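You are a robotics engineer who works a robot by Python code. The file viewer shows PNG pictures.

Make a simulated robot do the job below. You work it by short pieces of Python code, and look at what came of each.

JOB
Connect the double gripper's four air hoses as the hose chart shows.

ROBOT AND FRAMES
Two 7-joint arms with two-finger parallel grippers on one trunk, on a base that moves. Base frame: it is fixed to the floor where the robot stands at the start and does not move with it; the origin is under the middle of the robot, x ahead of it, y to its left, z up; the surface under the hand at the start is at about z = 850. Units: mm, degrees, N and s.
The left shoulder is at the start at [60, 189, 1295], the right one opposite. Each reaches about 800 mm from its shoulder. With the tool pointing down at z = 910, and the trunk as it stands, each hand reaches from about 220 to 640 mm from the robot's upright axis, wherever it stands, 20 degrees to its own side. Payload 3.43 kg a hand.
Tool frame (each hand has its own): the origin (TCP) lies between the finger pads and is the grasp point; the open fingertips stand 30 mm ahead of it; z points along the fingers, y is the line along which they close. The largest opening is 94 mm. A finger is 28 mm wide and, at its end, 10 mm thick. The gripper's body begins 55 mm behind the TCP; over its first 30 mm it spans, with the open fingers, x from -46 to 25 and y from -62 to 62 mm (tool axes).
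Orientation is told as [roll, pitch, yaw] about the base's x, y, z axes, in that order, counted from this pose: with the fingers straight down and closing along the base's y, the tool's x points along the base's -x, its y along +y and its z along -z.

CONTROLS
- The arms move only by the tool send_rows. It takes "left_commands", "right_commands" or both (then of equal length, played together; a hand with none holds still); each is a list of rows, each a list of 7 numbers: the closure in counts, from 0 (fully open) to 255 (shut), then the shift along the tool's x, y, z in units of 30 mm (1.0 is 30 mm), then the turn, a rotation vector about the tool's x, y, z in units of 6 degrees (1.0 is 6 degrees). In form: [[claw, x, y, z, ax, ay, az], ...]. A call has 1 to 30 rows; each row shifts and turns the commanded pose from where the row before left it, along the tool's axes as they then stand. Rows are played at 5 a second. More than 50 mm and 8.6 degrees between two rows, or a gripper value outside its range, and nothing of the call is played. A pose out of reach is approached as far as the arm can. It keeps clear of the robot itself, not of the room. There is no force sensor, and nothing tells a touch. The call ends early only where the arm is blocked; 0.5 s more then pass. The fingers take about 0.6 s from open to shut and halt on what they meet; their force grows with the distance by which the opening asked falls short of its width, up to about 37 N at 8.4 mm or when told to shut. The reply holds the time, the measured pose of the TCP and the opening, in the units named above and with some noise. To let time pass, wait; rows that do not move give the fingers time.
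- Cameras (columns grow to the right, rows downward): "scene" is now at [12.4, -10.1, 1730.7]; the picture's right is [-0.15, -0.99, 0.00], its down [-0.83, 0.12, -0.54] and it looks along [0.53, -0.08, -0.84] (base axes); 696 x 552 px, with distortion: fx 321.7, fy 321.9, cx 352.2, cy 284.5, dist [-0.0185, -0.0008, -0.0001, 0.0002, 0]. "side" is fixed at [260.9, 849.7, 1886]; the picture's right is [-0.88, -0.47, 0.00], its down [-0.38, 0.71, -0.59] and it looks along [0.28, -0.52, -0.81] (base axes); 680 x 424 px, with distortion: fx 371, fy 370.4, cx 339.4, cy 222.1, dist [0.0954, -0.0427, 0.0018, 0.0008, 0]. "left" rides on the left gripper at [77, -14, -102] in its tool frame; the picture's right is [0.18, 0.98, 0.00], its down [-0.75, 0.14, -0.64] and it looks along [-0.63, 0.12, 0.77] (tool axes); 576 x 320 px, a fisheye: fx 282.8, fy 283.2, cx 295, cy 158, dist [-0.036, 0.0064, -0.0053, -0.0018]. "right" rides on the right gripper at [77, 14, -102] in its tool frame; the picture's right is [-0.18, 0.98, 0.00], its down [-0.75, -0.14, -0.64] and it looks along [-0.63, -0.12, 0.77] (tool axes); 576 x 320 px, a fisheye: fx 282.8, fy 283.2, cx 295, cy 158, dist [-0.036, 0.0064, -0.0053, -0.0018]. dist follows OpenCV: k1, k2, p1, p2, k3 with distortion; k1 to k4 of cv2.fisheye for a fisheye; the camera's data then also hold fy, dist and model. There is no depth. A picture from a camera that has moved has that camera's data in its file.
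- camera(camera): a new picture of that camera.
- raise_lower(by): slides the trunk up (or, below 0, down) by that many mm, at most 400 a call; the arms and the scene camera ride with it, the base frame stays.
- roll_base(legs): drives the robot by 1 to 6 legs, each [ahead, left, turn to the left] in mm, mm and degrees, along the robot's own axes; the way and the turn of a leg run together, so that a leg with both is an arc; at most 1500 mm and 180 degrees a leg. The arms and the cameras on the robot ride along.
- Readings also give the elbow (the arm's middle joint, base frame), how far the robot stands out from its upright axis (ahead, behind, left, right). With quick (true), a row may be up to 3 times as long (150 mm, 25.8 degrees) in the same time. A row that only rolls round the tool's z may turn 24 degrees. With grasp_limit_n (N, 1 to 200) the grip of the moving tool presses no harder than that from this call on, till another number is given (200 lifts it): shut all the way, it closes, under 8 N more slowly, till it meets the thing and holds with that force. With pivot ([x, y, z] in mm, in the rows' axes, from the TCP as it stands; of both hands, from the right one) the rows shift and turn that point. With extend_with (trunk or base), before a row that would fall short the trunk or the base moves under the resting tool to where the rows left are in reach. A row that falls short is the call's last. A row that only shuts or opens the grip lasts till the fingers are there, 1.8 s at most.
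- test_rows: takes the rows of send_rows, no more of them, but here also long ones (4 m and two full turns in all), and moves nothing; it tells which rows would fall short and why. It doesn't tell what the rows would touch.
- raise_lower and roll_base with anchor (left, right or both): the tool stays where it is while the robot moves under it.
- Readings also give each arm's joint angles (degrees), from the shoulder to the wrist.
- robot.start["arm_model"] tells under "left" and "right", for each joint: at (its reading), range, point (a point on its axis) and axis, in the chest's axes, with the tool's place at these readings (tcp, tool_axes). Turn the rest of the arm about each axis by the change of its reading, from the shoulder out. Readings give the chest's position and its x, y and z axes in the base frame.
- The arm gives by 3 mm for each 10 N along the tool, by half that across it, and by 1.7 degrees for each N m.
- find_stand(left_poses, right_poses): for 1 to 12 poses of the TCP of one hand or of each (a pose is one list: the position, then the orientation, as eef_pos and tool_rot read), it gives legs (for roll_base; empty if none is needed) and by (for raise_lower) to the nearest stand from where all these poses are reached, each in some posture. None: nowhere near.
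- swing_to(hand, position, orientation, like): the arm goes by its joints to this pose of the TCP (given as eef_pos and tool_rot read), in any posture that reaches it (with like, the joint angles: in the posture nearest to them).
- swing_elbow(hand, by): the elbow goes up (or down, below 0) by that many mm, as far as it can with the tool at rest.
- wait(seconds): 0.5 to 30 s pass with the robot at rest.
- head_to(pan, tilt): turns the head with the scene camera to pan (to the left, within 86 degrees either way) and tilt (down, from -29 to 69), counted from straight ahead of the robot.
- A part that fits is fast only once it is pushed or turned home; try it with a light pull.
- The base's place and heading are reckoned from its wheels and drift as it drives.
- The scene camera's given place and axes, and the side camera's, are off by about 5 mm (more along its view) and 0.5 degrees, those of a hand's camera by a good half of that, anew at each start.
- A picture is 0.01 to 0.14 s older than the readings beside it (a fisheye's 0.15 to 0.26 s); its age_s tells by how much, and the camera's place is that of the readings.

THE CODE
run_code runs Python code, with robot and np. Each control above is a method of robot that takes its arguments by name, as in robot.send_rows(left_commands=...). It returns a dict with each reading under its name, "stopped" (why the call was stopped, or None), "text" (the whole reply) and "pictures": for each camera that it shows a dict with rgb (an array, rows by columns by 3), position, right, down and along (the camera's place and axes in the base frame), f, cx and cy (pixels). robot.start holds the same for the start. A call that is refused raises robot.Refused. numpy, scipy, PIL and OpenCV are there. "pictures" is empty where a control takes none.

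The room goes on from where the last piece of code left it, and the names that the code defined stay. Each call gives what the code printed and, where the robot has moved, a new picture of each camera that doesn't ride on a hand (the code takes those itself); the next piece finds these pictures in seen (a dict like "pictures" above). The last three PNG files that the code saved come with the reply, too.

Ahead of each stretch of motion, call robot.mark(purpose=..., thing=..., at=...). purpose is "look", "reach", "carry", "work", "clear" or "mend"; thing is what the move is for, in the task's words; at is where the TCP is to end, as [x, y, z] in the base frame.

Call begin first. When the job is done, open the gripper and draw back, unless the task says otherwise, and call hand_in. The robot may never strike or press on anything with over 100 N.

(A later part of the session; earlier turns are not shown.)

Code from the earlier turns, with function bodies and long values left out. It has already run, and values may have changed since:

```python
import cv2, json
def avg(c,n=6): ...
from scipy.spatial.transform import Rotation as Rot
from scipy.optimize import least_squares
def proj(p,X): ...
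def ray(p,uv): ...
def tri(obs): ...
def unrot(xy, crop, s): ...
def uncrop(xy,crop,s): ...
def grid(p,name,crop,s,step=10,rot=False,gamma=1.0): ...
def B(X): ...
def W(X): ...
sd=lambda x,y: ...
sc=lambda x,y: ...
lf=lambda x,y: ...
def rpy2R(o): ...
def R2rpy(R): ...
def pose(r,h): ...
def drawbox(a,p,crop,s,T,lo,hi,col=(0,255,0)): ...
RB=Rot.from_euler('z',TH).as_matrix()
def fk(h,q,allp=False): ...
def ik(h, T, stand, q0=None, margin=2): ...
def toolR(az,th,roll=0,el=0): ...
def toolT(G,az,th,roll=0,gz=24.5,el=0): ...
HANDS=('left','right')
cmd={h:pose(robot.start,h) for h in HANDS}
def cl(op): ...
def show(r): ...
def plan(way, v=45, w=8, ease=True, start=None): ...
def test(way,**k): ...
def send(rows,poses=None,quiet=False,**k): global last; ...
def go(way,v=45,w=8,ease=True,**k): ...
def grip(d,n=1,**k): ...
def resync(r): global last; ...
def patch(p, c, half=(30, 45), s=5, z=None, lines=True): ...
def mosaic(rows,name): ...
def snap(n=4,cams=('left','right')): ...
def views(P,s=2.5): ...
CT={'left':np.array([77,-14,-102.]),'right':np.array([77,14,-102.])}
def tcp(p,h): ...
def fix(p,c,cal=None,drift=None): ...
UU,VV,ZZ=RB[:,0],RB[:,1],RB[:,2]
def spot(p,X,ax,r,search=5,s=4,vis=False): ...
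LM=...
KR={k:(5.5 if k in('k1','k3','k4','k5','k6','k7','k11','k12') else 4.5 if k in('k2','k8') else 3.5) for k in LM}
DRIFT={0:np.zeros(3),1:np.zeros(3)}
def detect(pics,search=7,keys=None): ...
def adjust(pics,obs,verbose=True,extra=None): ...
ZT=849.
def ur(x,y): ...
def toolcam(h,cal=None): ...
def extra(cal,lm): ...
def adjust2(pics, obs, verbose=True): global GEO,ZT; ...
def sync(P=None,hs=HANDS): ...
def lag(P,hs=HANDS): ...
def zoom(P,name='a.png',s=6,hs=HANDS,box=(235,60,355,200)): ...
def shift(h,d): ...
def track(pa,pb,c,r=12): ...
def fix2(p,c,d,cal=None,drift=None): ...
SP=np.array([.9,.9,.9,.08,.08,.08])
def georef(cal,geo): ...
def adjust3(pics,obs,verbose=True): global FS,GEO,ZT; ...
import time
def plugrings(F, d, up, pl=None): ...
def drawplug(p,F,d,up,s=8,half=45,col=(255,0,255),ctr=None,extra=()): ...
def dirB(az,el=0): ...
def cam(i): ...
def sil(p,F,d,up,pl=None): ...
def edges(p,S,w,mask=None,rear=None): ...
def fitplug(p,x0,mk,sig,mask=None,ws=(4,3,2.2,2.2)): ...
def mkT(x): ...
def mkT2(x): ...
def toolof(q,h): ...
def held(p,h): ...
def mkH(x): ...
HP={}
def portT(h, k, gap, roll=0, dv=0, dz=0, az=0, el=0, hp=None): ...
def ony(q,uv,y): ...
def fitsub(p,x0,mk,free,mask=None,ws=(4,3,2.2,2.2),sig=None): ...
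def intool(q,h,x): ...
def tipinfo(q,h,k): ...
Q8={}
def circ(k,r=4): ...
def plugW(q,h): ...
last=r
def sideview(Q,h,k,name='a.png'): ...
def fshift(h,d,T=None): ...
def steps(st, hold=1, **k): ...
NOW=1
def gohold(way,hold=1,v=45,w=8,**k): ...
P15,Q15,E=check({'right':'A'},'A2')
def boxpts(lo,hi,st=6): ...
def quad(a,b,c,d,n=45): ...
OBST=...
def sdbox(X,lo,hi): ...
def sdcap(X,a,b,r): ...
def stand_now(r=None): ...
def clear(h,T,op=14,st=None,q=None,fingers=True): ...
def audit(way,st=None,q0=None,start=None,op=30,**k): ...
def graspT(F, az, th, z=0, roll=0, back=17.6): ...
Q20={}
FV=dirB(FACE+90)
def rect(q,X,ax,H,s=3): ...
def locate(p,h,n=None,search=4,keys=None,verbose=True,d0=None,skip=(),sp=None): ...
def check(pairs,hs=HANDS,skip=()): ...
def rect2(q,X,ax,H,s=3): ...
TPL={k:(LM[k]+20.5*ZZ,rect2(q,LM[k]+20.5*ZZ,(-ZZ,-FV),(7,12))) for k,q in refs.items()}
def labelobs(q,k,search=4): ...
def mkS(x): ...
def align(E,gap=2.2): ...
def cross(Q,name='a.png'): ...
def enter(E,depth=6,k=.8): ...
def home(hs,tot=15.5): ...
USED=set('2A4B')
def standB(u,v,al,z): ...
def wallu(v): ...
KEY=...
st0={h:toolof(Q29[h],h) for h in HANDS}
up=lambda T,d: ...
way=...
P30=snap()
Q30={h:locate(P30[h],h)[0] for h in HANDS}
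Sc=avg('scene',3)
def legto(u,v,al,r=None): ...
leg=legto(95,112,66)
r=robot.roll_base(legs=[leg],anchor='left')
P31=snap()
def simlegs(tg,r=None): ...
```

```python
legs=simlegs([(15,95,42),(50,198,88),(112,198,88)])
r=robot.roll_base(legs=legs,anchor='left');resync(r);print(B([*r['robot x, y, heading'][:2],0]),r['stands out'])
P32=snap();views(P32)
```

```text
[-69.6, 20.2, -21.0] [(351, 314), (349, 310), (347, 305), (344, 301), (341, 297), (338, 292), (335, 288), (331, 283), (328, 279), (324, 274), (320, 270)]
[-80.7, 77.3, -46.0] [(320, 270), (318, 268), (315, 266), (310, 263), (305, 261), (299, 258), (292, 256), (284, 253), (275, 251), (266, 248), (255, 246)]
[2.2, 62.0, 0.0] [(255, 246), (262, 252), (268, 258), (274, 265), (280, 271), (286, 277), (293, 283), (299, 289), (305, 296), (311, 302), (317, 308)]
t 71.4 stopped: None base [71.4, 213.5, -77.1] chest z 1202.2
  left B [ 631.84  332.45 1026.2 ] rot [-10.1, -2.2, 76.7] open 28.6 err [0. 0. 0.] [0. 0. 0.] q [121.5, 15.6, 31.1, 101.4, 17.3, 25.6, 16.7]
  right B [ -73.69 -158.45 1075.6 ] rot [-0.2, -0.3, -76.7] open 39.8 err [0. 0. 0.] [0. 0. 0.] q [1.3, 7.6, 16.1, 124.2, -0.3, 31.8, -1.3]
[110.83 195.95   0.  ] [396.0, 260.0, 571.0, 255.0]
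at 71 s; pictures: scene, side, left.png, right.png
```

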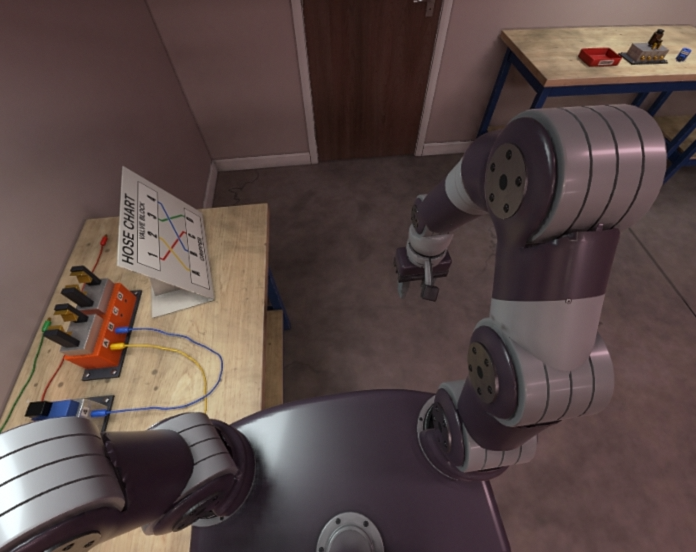

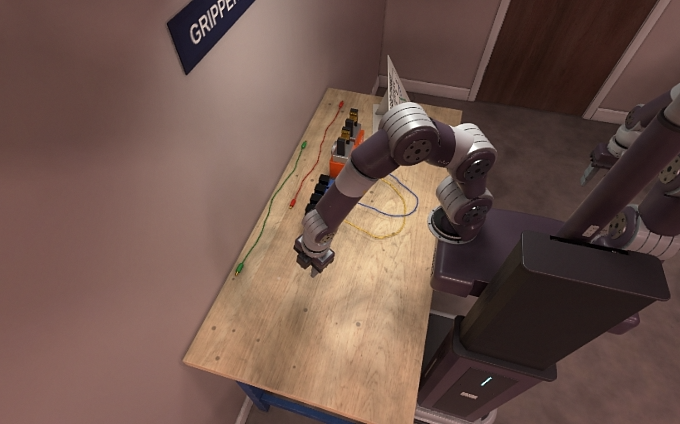

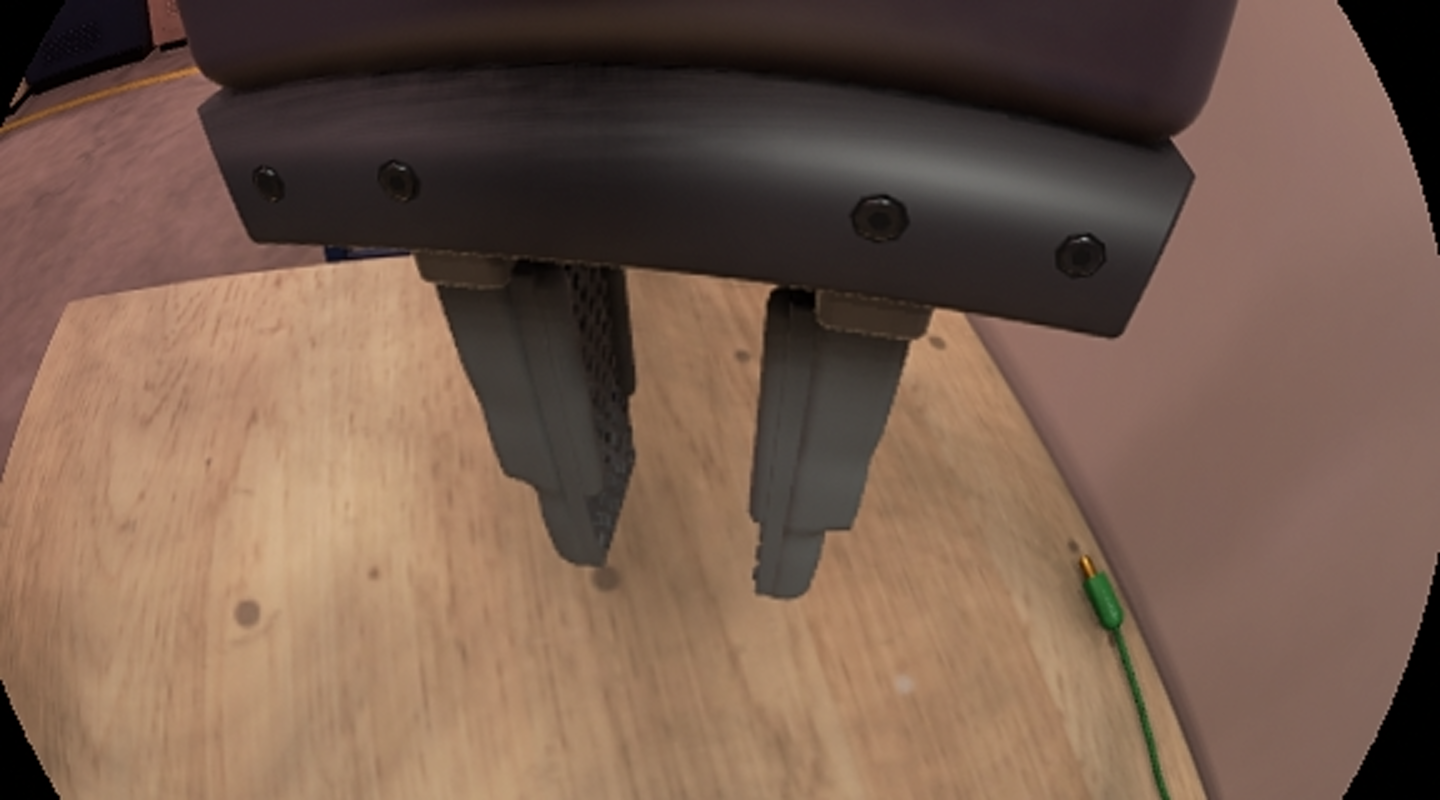

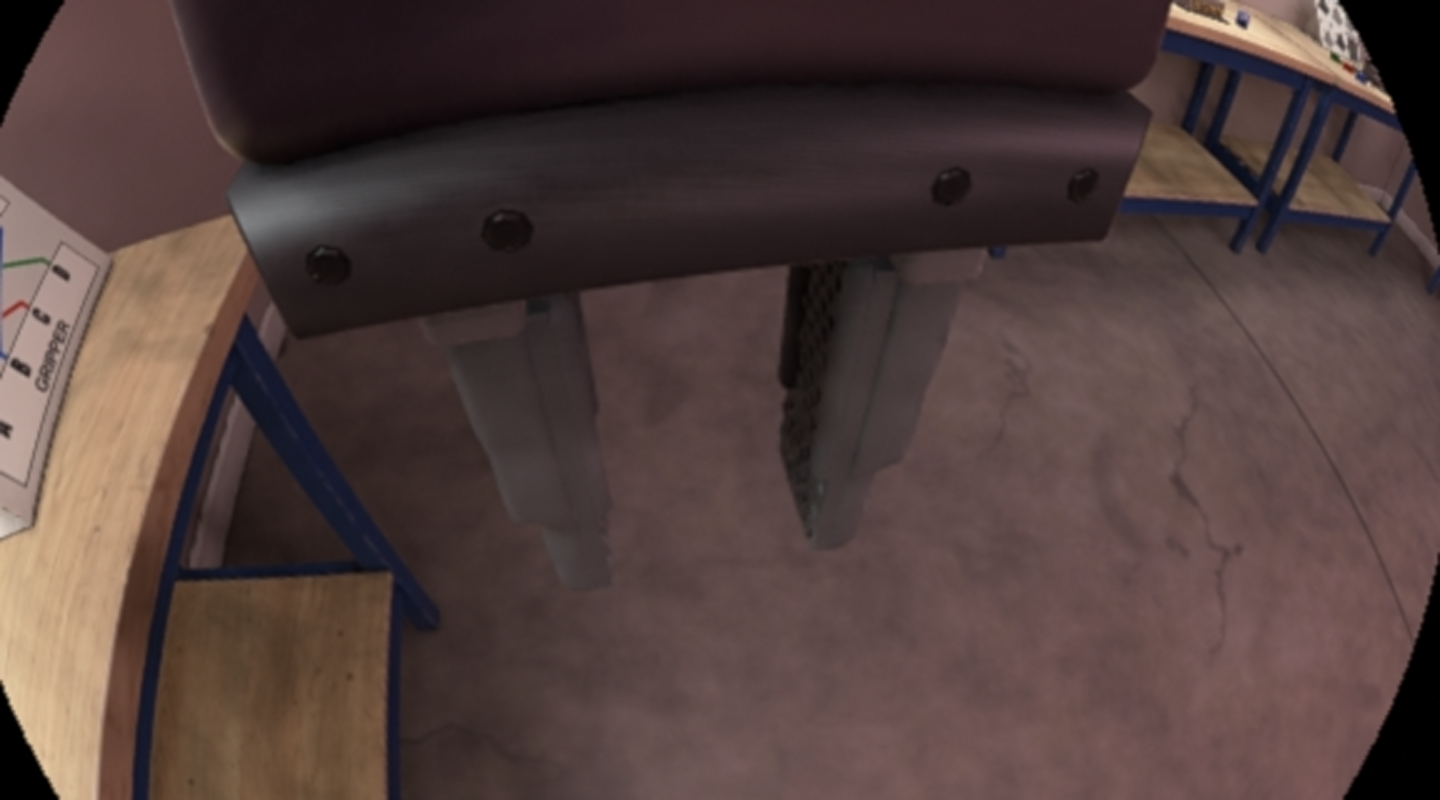

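```python
TEXREF=[cam(7),cam(5),cam(6),Q30['left'],Q30['right'],Q20['left'],Q8['left'],Q15['left'],Q8['right']]
def hp_(im,s):
    g=np.log(im[...,:2].mean(2)+5);return cv2.GaussianBlur(g,(0,0),1.1*s)-cv2.GaussianBlur(g,(0,0),6*s)
def woody(im):
    R,G,Bl=im[...,0],im[...,1],im[...,2];return ((R>75)&(R>Bl*1.18)&(Bl>R*.42)&(G>R*.68)&(G<R*.98)).mean()>.998
def texobs(q,search=4,nmax=60):
    out=[];c=B(q['position'])
    for u in np.arange(325,890,36):
        for v in np.arange(-650,590,36):
            X=W([u,v,ZT]);dist=np.linalg.norm(X-q['position'])
            if dist>430 or (q['position'][2]-ZT)/dist<.42: continue
            im=rect2(q,X,(UU,VV),(20+search,20+search),1.5)
            if im is None or not woody(im): continue
            best=None
            for rq in sorted(TEXREF,key=lambda r:np.linalg.norm(X-r['position'])**2/(r['position'][2]-ZT)):
                if np.linalg.norm(X-rq['position'])>520: continue
                t=rect2(rq,X,(UU,VV),(20+search,20+search),1.5)
                if t is None or not woody(t): continue
                best=t;break
            if best is None: continue
            m=int(search*1.5);cc=cv2.matchTemplate(hp_(im,1.5),hp_(best,1.5)[m:-m,m:-m],cv2.TM_CCOEFF_NORMED);i,j=np.unravel_index(cc.argmax(),cc.shape)
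            if cc[i,j]<.7 or i in(0,cc.shape[0]-1) or j in(0,cc.shape[1]-1): continue
            ci=2*cc[i,j]-cc[i-1,j]-cc[i+1,j];cj=2*cc[i,j]-cc[i,j-1]-cc[i,j+1]
            if min(ci,cj)<.012: continue
            o=(np.array([i+.5*(cc[i+1,j]-cc[i-1,j])/ci,j+.5*(cc[i,j+1]-cc[i,j-1])/cj])-m)/1.5
            out.append(('t',X,proj(q,X+o[0]*UU+o[1]*VV)[0],.7))
    return out
def observe(q,se,skip=(),tex=True):
    ob=[]
    for k in LM:
        X=LM[k];kn=k[0]=='k'
        if not kn:
            if -(X-q['position'])@UU/np.linalg.norm(X-q['position'])>-.3: continue
            if 'L'+k not in skip:
                o=labelobs(q,k,max(se,3))
                if o: ob.append(('L'+k,TPL[k][0],o[0],.25 if o[2]>.9 else .5))
        if k in USED or k in skip: continue
        o=spot(q,X,(UU,VV) if kn else (ZZ,FV),KR[k] if kn else 4,se)
        if o is None: continue
        if kn and (o['con']<.07 or o['ring']>1.1*o['con'] or o['col'][0]<1.1*o['col'][2]+10 or o['col'][0]<90): continue
        if not kn and (o['con']<.2 or o['ring']>.5*o['con'] or o['col'][0]<60): continue
        ob.append((k,X,o['uv'],.25))
    if tex: ob+=texobs(q,int(np.ceil(max(se,4)/2))*2)
    return ob
def robust(e,c): m=np.hypot(*e.T)[:,None];return (e*np.sqrt(np.log1p((m/c)**2)*c*c)/np.maximum(m,1e-9)).ravel()
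def locate(p,h,n=None,search=4,verbose=True,skip=(),sp=None,tex=True,keys=None):
    d=np.zeros(6);dr=DRIFT[NOW if n is None else n];sp=SP if sp is None else sp
    for it in range(2):
        q=fix2(p,h,d,drift=dr);ob=observe(q,search if it==0 else 2,skip,tex)
        if not ob: print(h,'no landmarks');return q,d
        XX=np.array([o[1] for o in ob]);U=np.array([o[2] for o in ob]);Sg=np.array([[o[3]] for o in ob])
        for c in (8,2):
            s=least_squares(lambda d:np.r_[robust((proj(fix2(p,h,d,drift=dr),XX)-U)/Sg,c),d/sp],d);d=s.x
    q=fix2(p,h,d,drift=dr);sg=np.sqrt(np.diag(np.linalg.inv(s.jac.T@s.jac)));te=[np.linalg.norm(proj(q,X)[0]-u) for k,X,u,_ in ob if k=='t']
    if verbose: print(h,'dpose',B(d[:3]),d[3:],'+-',sg[:3],' '.join(f'{k}:{np.linalg.norm(proj(q,X)[0]-u):.1f}' for k,X,u,_ in ob if k!='t'),'tex',len(te),np.round(np.median(te),2) if te else '')
    return q,d
def redrift(pics,search=10):
    global NOW
    dr=DRIFT[NOW].copy();d0=dr.copy();n=len(pics);x=np.r_[dr,np.zeros(6*n)]
    for se in (search,4,2):
        obs=[observe(fix2(p,c,x[3+6*i:9+6*i],drift=x[:3]),se,tex=c in HANDS) for i,(p,c) in enumerate(pics)]
        def f(x,cc):
            res=[(x[:3]-d0)/[10,10,1]]
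            for i,((p,c),ob) in enumerate(zip(pics,obs)):
                if ob: res.append(robust((proj(fix2(p,c,x[3+6*i:9+6*i],drift=x[:3]),[o[1] for o in ob])-np.array([o[2] for o in ob]))/np.array([[o[3]] for o in ob]),cc))
                res.append(x[3+6*i:9+6*i]/SP)
            return np.concatenate(res)
        for cc in (30,8,2): x=least_squares(f,x,args=(cc,)).x
    NOW=max(DRIFT)+1;DRIFT[NOW]=x[:3].copy();print('drift',x[:3],[len(o) for o in obs],x[3:].reshape(-1,6))
Q30['left']=locate(P30['left'],'left',n=1)[0];TEXREF[3]=Q30['left']
Sc=avg('scene',3);t0=time.time()
redrift([(P32['left'],'left'),(Sc,'scene')]);print(time.time()-t0)
q,d=locate(P32['left'],'left');cmd['left']=toolof(q,'left');print(B(cmd['left'][0]))
x,n,e=fitsub(q,[885.5,340,856.9,89.5],mkT,[0,1,3]);print(x,n,e);XG=x
mosaic([[drawplug(q,*mkT(x),s=12,half=30),patch(q,(888,325,ZT),half=(45,45),s=8)]],'a.png')
def stand_now(r=None):
    r=r or last;x,y,hd=r['robot x, y, heading'];dr=DRIFT[NOW];p=Rot.from_euler('z',dr[2],degrees=True).as_matrix()@np.array([x,y,0])+np.r_[dr[:2],0];return (p[0],p[1],hd+dr[2],r['chest position'][2])
print(B([*stand_now()[:2],0]),stand_now())
```

```text
left dpose [-0.48 -0.54 -1.68] [-0.05  0.01  0.03] +- [0.29 0.25 0.25] k6:0.1 k14:0.3 tex 54 0.01
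drift [1.89 2.01 0.23] [56, 10] [[ 0.24 -0.46 -0.92 -0.01 -0.04  0.02]
 [-0.23  0.47 -0.17  0.04  0.02  0.02]]
4.269065856933594
left dpose [ 0.15 -0.5  -0.92] [-0.01 -0.04  0.02] +- [0.29 0.25 0.24] k6:0.1 k14:0.1 tex 54 0.08
[ 634.08  336.48 1025.72]
[884.06 338.64 856.9   95.56] 44 0.22793400638558406
[112.28 198.01   0.  ] (np.float64(72.43946383393815), np.float64(215.79606733318332), np.float64(-76.8716850298433), 1202.2)
at 71 s; pictures: a.png
```

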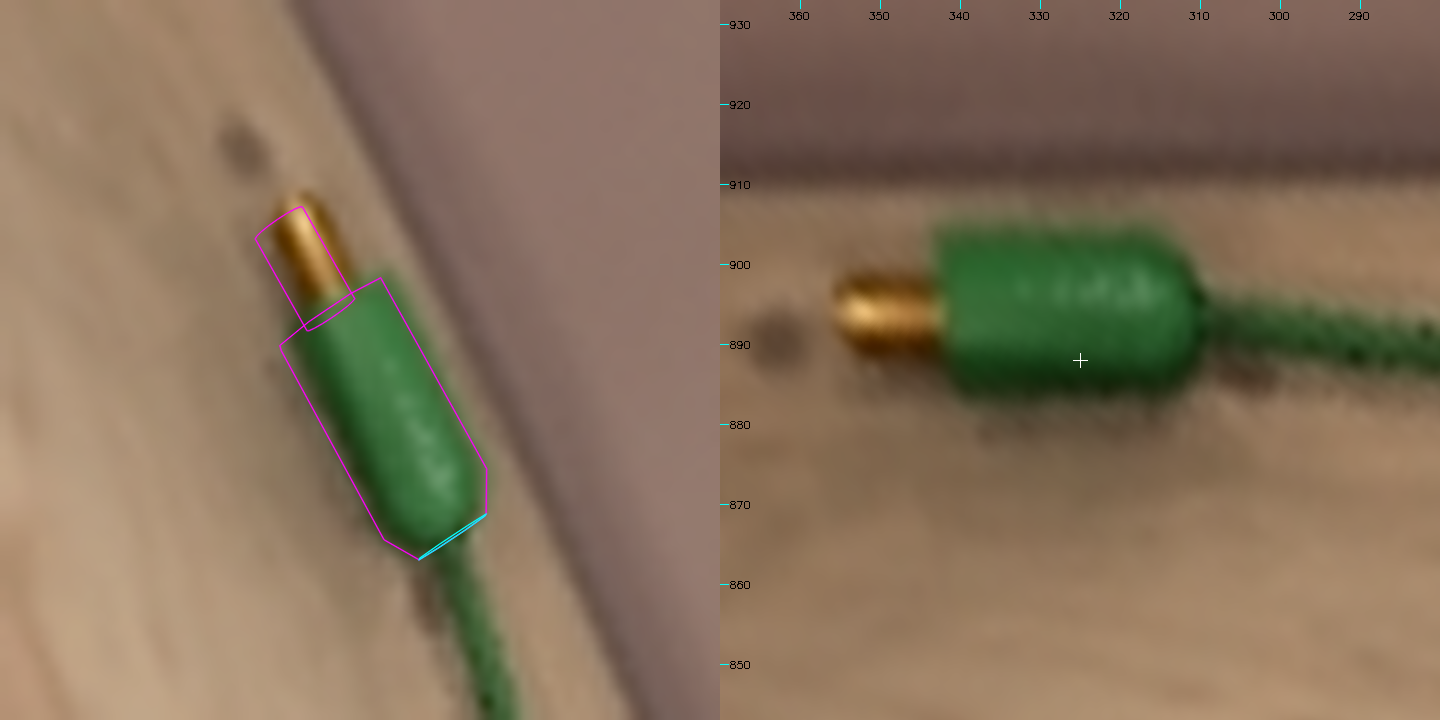

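```python
def onx(q,uv,x):
    v=ray(q,uv);return q['position']+v*(x-q['position'][0])/v[0]
tc=toolcam('left');print('housing corners',[onx(tc,ur(*p),25).round(1) for p in [(250,240),(1120,337),(200,108),(1193,177),(222,88),(1190,125)]])
def wallu(v): return 910-0.0114*(v-325)
Tg=toolT([886,326,856.9],90,0,-24,gz=27.3)
way={'left':[(toolT([780,328,960],82,1,-19,gz=27.3),26),((Tg[0]-32*Tg[1][:,2],Tg[1]),24)]}
audit(way,op=24);print(clear('left',Tg,22));test(way)
```

```text
housing corners [array([ 25. ,  45.6, -57.9]), array([ 25. , -46.1, -57.8]), array([ 25. ,  44.9, -75.8]), array([ 25. , -46. , -75.6]), array([ 25. ,  40.3, -77.7]), array([ 25. , -43.9, -79.9])]
left 7 rows {'chart': (479, 'upper', 4), 'valve': (110, 'cam', 4), 'orange': (354, 'cam', 3), 'wall': (16, 'f-', 6)} ik err 0.0 j6 [21. 26.] q end [109.  61.  17.  59.  24.  21.  49.]
{'valve': (120, 'cam'), 'wall': (4, 'f-')}
7 rows; every row is in reach
at 71 s; pictures: scene, side
```

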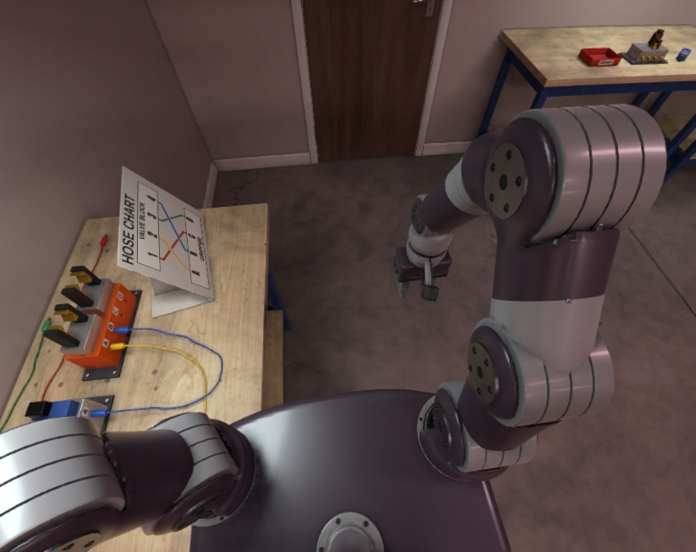

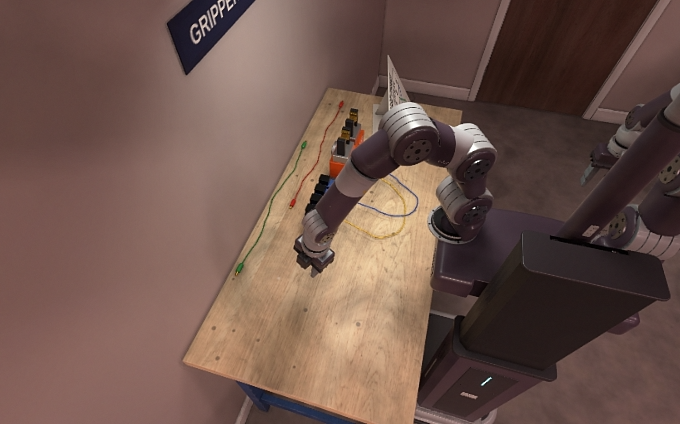

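```python
import inspect
_clear=clear
src_boxes=None
def clear(h,T,op=14,st=None,q=None,fingers=True):
    P,R=T;sy=CT[h][1];o=op/2
    boxes={'housing':([-28,-48.5,-105],[26,48.5,-56]),'bump':([-46,-28,-100],[-25,28,-55])}
    if fingers: boxes.update({'f+':([-14,o,0],[14,o+10,30]),'f-':([-14,-o-10,0],[14,-o,30]),'F+':([-16,o,-55],[16,o+17,0]),'F-':([-16,-o-17,-55],[16,-o,0])})
    caps={'flange':([0,0,-140],[0,0,-200],43),'j6':([0,0,-205],[0,0,-205],62),'cam':([88,sy,-110],[88,sy,-110],25),'boom':([35,0,-135],[80,sy,-115],14)}
    if q is not None:
        Rs=Rot.from_euler('z',st[2],degrees=True).as_matrix();pts=[R.T@(Rs@p+np.array([st[0],st[1],st[3]])-P) for p in fk(h,q,True)[2]]
        caps['forearm']=(pts[3],pts[5],50);caps['upper']=(pts[2],pts[3],65)
    out={}
    for n,X in OBST.items():
        Y=(X-P)@R;Y=Y[np.linalg.norm(Y-[0,0,-100],axis=1)<(650 if q is not None else 350)]
        if len(Y)==0: continue
        d={k:sdbox(Y,*b).min() for k,b in boxes.items()};d.update({k:sdcap(Y,*c).min() for k,c in caps.items()});k=min(d,key=d.get);out[n]=(round(d[k]),k)
    d={}
    for k,(lo,hi) in boxes.items():
        C=(np.array([[x,y,z] for x in(lo[0],hi[0]) for y in(lo[1],hi[1]) for z in(lo[2],hi[2])])@R.T+P)@RB;d[k]=(wallu(C[:,1])-C[:,0]).min()
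    for k,(a,b,rr) in caps.items():
        C=(np.array([a,b],float)@R.T+P)@RB;d[k]=(wallu(C[:,1])-C[:,0]).min()-rr
    k=min(d,key=d.get);out['wall']=(round(d[k]),k);return out
LEAN=19.5
Tg=toolT([886,326,856.9],90,0,-LEAN,gz=26.8)
way={'left':[(toolT([780,328,960],82,1,-16,gz=26.8),26),((Tg[0]-28*Tg[1][:,2],Tg[1]),23)]}
audit(way,op=24);print(clear('left',Tg,22))
r=gohold(way,v=40)
P33=snap(cams=('left',));views(P33)
q,d=locate(P33['left'],'left');print(B(toolof(q,'left')[0])-B(cmd['left'][0]));Q33=q
x,n,e=fitsub(q,[886,340,856.9,90],mkT,[0,1,3],ws=(5,3,2.2,2.2));print(x,n,e,intool(q,'left',x));XG=x
mosaic([[drawplug(q,*mkT(x)),patch(q,(888,325,ZT),half=(45,45),s=8)]],'a.png')
```

```text
left 7 rows {'chart': (475, 'upper', 4), 'valve': (115, 'cam', 4), 'orange': (355, 'cam', 3), 'wall': (11, 'f-', 6)} ik err 0.0 j6 [26. 29.] q end [108.  66.  13.  54.  13.  29.  59.]
{'valve': (129, 'cam'), 'wall': (3, 'f-')}
t 73.7 stopped: None base [71.3, 213.4, -77.1] chest z 1202.6
  left B [863.65 321.72 908.3 ] rot [-19.5, 0.1, 100.5] open 23.6 err [-4.05 -4.28 -0.26] [-0.1  0.  -0.5] q [107.6, 65.0, 14.6, 54.3, 14.2, 28.5, 58.3]
  right B [ -73.16 -158.35 1075.7 ] rot [-0.2, -0.3, -76.7] open 39.8 err [0.53 0.1  0.1 ] [0. 0. 0.] q [1.4, 7.7, 16.1, 124.2, -0.2, 31.8, -1.5]
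left dpose [ 0.01 -2.03 -0.1 ] [-0.01 -0.   -0.01] +- [0.27 0.25 0.45] k5:0.2 tex 9 0.28
[-0.8  -1.76 -0.22]
[885.92 338.86 856.9   90.29] 96 0.11320893251971871 [-14.81  -0.74  54.78  -0.29   0.53]
at 74 s; pictures: scene, side, left.png, a.png
```

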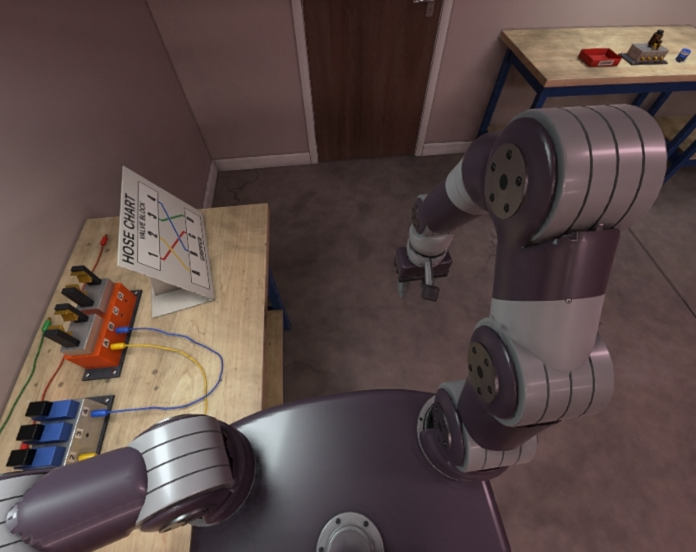

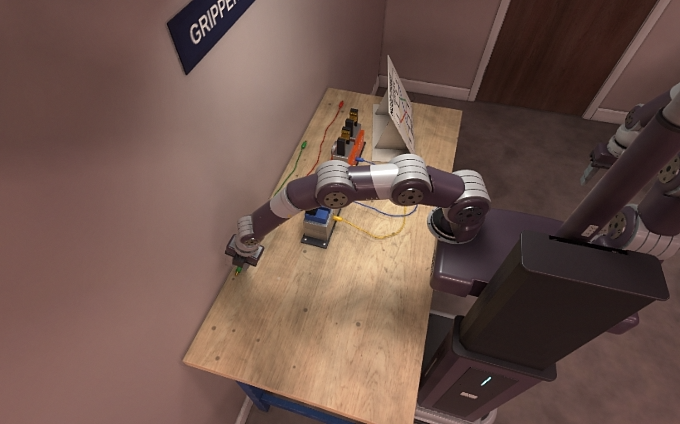

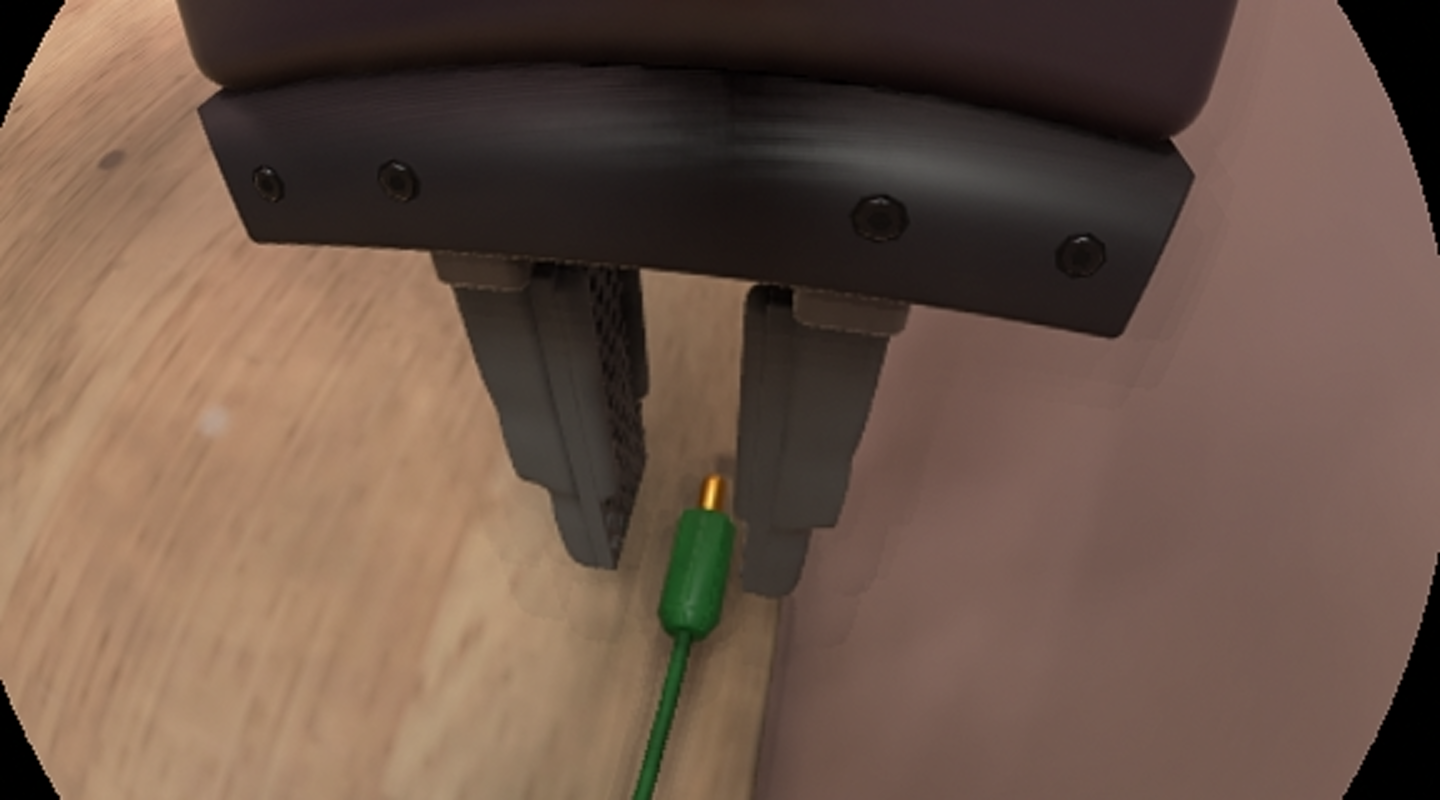

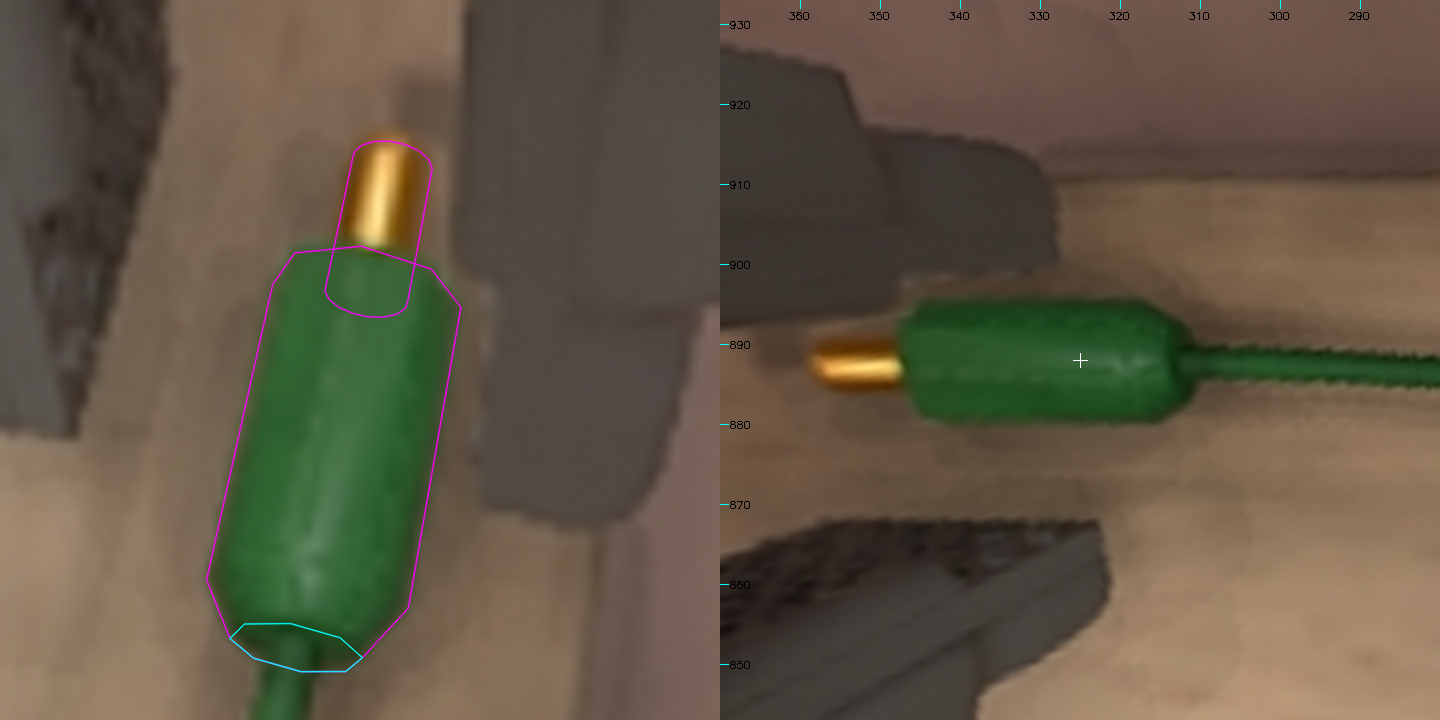

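```python
cmd['left']=toolof(Q33,'left')
Tg=toolT([885.8,325,856.9],90.2,0,-LEAN,gz=26.8)
r=gohold({'left':[(Tg,21)]},v=12,hold=0,quiet=True)
r=grip({'left':0})
P34=snap(cams=('left',));q,d=locate(P34['left'],'left');print(B(toolof(q,'left')[0])-B(cmd['left'][0]))
print(intool(q,'left',XG));zoom(P34,hs=('left',),s=7)
```

```text
t 75.3 stopped: None base [71.3, 213.5, -77.1] chest z 1203.5
  left B [873.98 322.97 884.4 ] rot [-19.4, 0.0, 101.2] open 13.3 err [-2.87 -2.    2.24] [-0.   0.1 -0. ] q [107.2, 72.1, 11.9, 48.2, 12.5, 30.1, 61.0]
  right B [ -72.27 -159.03 1077.4 ] rot [-0.2, -0.3, -76.7] open 39.8 err [ 1.42 -0.58  1.8 ] [0. 0. 0.] q [1.3, 7.6, 16.1, 124.2, -0.3, 31.8, -1.3]
left dpose [-0.17 -2.49 -1.74] [-0.02 -0.07  0.07] +- [0.31 0.25 0.46] k5:0.2 tex 5 0.32
[-0.23  0.48  0.85]
[-13.26  -0.19  27.79   0.2   -0.12]
at 75 s; pictures: scene, side, a.png
```

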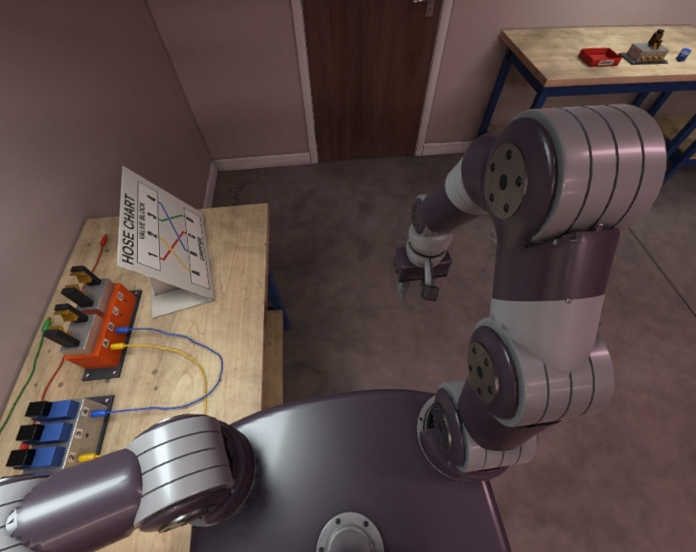

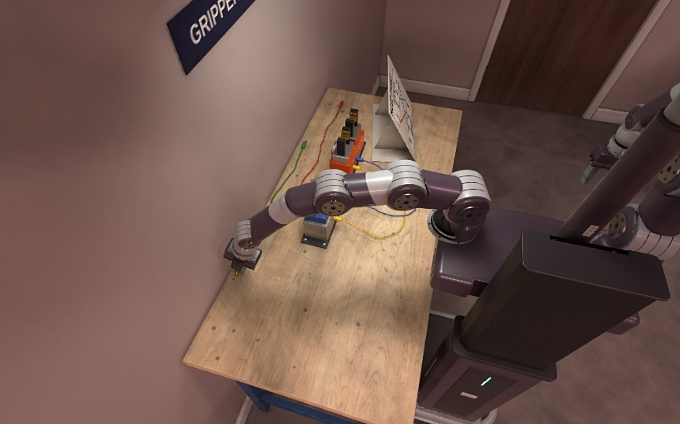

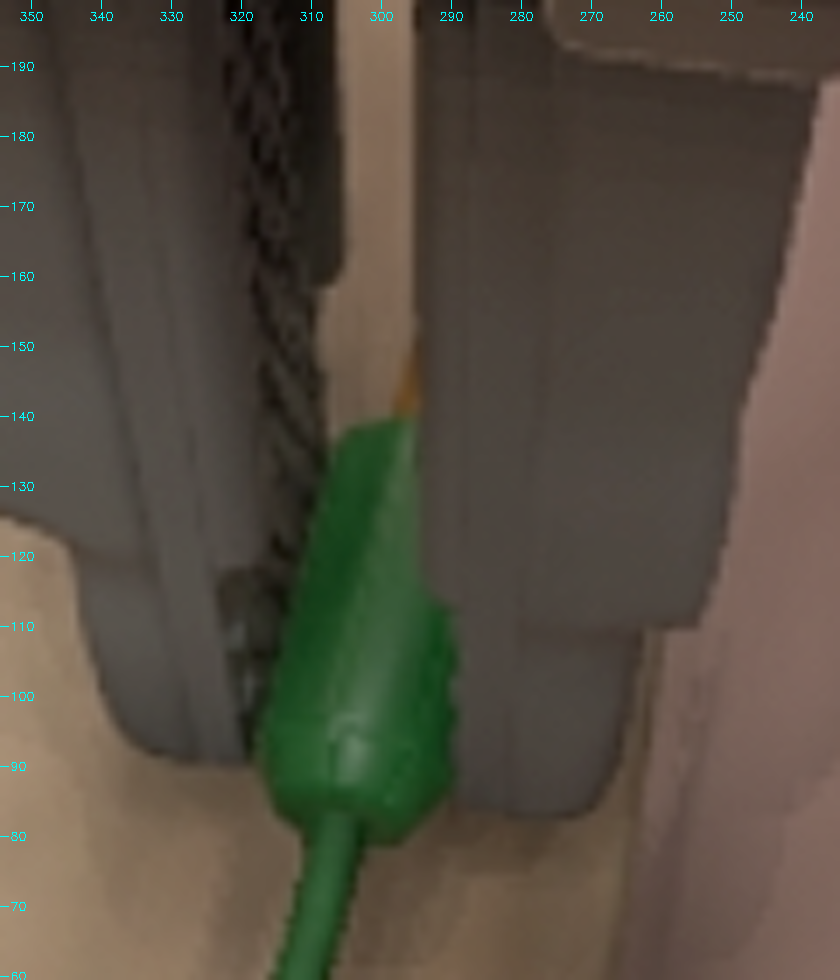

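```python
cmd['left']=(toolof(q,'left')[0]-[0,0,.5],toolof(q,'left')[1])
robot.mark(purpose='carry',thing='green plug away from the wall',at=list(toolT([800,335,856.9],102,0,-LEAN,gz=27.8)[0]))
way={'left':[(toolT([872,327,866],92,0,-LEAN,gz=27.8),None),(toolT([815,333,866],100,0,-LEAN,gz=27.8),None),(toolT([800,335,857.3],102,0,-LEAN,gz=27.8),None)]}
r=gohold(way,v=25,hold=0,quiet=True)
Fg=np.array([800,335])+13.3*np.array([np.cos(np.radians(102)),np.sin(np.radians(102))])
robot.mark(purpose='reach',thing='green plug, full grip',at=list(graspT(Fg,102,13)[0]))
T=cmd['left'];r=steps({'left':[(up(T,[0,0,.6]),18),(up(T,[0,0,2]),26)]},hold=1,quiet=True)
way={'left':[((cmd['left'][0]-16*T[1][:,2],T[1]),30),(graspT(Fg,102,13,z=22),30)]}
r=gohold(way,v=20)
P35=snap(cams=('left',));views(P35)
q,d=locate(P35['left'],'left');print(B(toolof(q,'left')[0])-B(cmd['left'][0]));Q35=q
x,n,e=fitsub(q,[*Fg,856.9,102],mkT,[0,1,3],ws=(8,6,4,3,2.2,2.2));print(x,n,e,intool(q,'left',x));XG=x
mosaic([[drawplug(q,*mkT(x))]],'a.png')
```

```text
t 79.4 stopped: None base [71.3, 213.5, -77.1] chest z 1202.1
  left B [801.66 321.95 902.7 ] rot [0.0, -13.0, 113.1] open 29.6 err [-0.43 -3.19 -1.24] [-0.  -0.   0.1] q [102.5, 66.7, 10.3, 57.3, -18.0, 46.5, 100.1]
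  right B [ -71.86 -159.01 1077.6 ] rot [-0.2, -0.3, -76.7] open 39.8 err [ 1.83 -0.56  2.  ] [0. 0. 0.] q [1.4, 7.7, 16.1, 124.2, -0.2, 31.8, -1.5]
left dpose [-0.   -2.14 -0.22] [-0.02  0.04  0.02] +- [0.27 0.21 0.24] k5:0.1 k6:0.1 k16:0.2 tex 16 0.31
[ 1.47  0.24 -0.7 ]
[800.23 349.51 856.9  103.37] 89 0.15095473519515903 [-13.21  -1.8   50.62  13.02   1.14]
at 79 s; pictures: scene, side, left.png, a.png
```

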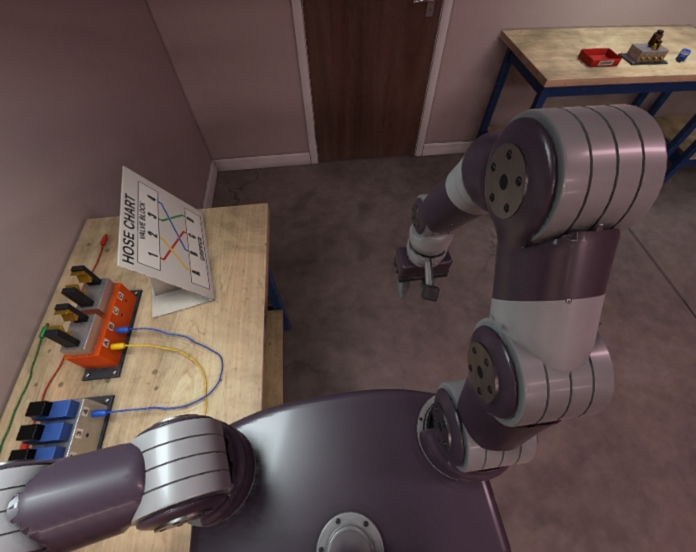

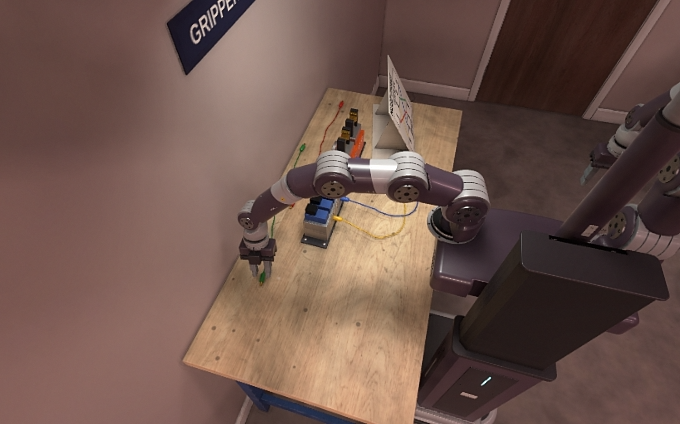

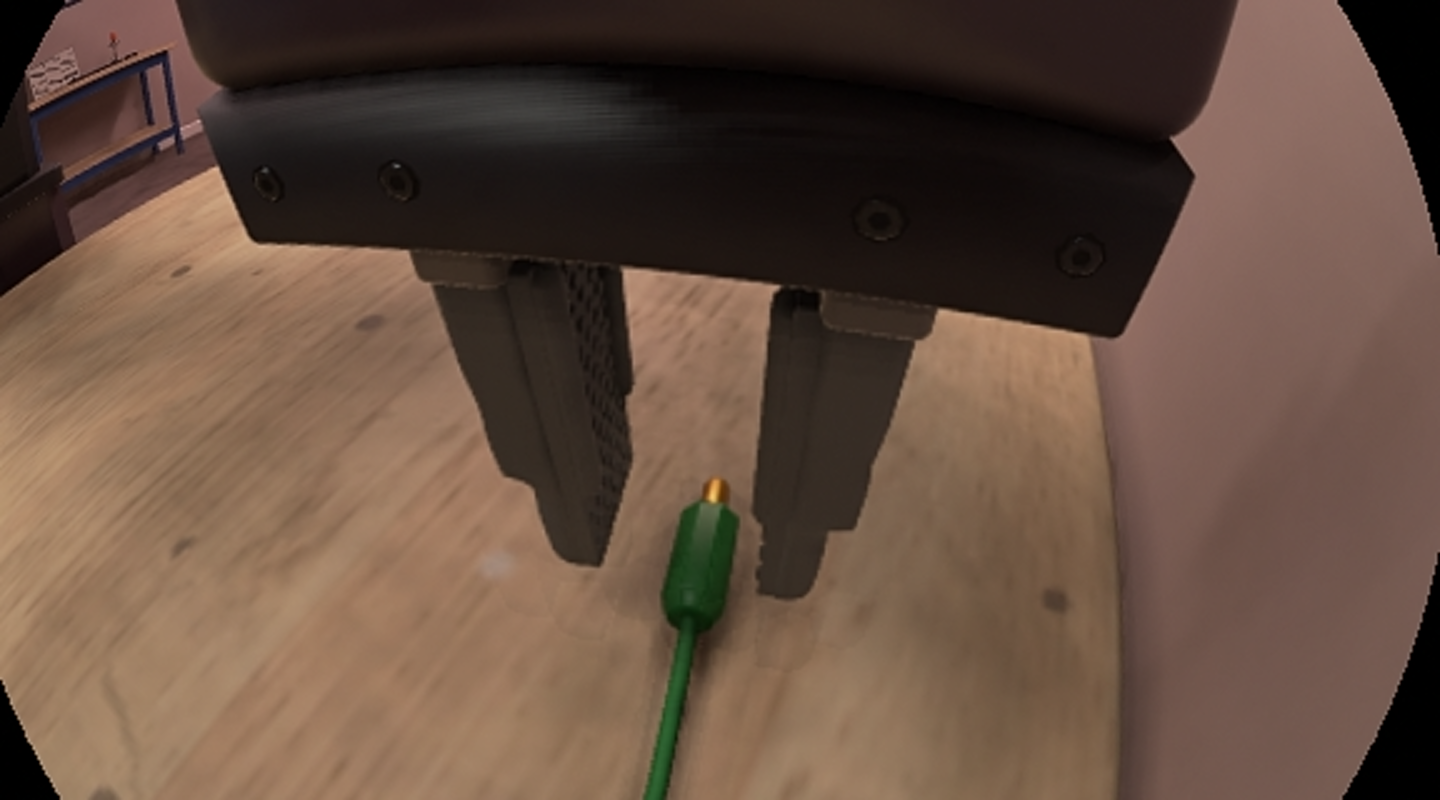

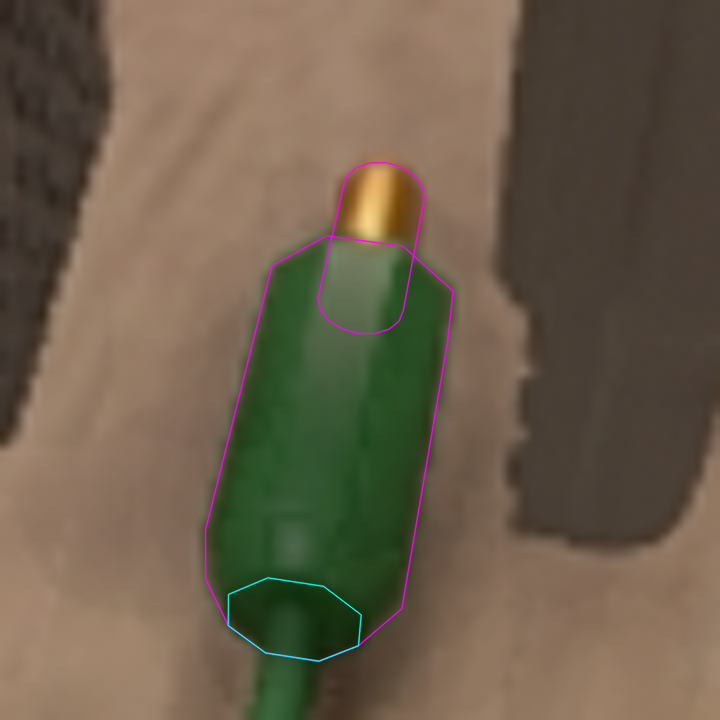

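```python
def takeplug(h,q,x,th,roll=0,back=18.6,z=-.8,rng=(-19.8,-16.6)):
    cmd[h]=toolof(q,h)
    r=gohold({h:[(graspT(x[:2],x[3],th,z=z,roll=roll,back=back),22)]},v=11,hold=1,quiet=True)
    for it in range(2):
        p=snap(cams=(h,))[h];q,d=locate(p,h);x,n,e=fitsub(q,x,mkT,[0,1,3],ws=(4,3,2.2,2.2));hp=intool(q,h,x);print(x,n,round(e,2),'tool',hp,'lag',B(toolof(q,h)[0])-B(cmd[h][0]))
        if rng[0]<hp[0]<rng[1] or it: break
        T=(cmd[h][0]-(hp[0]+18)*dirB(x[3]),cmd[h][1]);steps({h:[(up(T,[0,0,.3]),22),(T,21)]},hold=2,quiet=True)
    a=drawplug(q,*mkT(x))
    if not rng[0]-.5<hp[0]<rng[1]+.5: mosaic([[a]],'a.png');print('not closed');return None
    r=grip({h:0});p2=snap(cams=(h,))[h];q2,d=locate(p2,h);hp2=intool(q2,h,x);print('closed',hp2,B(toolof(q2,h)[0]))
    hp=(hp+hp2)/2;hp[1]=0;hp[4]=0;HP[h]=hp;mosaic([[a,drawplug(held(p2,h),*mkH(hp))]],'a.png');print('HP',hp)
    return q2,x
res=takeplug('left',Q35,XG,13)
```

```text
left dpose [ 0.34 -2.59 -0.68] [ 0.   -0.08  0.04] +- [0.27 0.19 0.24] k5:0.1 k6:0.3 k16:0.2 tex 10 0.38
[800.32 349.34 856.9  102.66] 73 0.35 tool [-19.08   0.07  30.29  12.96  -0.56] lag [ 0.29 -1.17  1.  ]
t 81.0 stopped: None base [71.3, 213.5, -77.1] chest z 1202.1
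  left B [804.33 322.04 882.9 ] rot [0.0, -13.0, 114.0] open 12.5 err [-1.54 -3.75  1.76] [-0.    0.   -0.37] q [102.4, 70.8, 9.7, 53.9, -17.9, 46.7, 100.9]
  right B [ -72.   -159.19 1077.4 ] rot [-0.2, -0.3, -76.7] open 39.8 err [ 1.69 -0.74  1.8 ] [0. 0. 0.] q [1.4, 7.7, 16.1, 124.2, -0.2, 31.8, -1.4]
left dpose [ 0.39 -2.33 -0.41] [-0.01  0.02 -0.04] +- [0.27 0.19 0.24] k5:0.1 k6:0.0 k16:0.2 tex 11 0.37
closed [-18.67   0.22  30.41  12.95  -0.48] [806.23 325.03 882.35]
HP [-18.88   0.    30.35  12.96   0.  ]
at 81 s; pictures: scene, side, a.png
```

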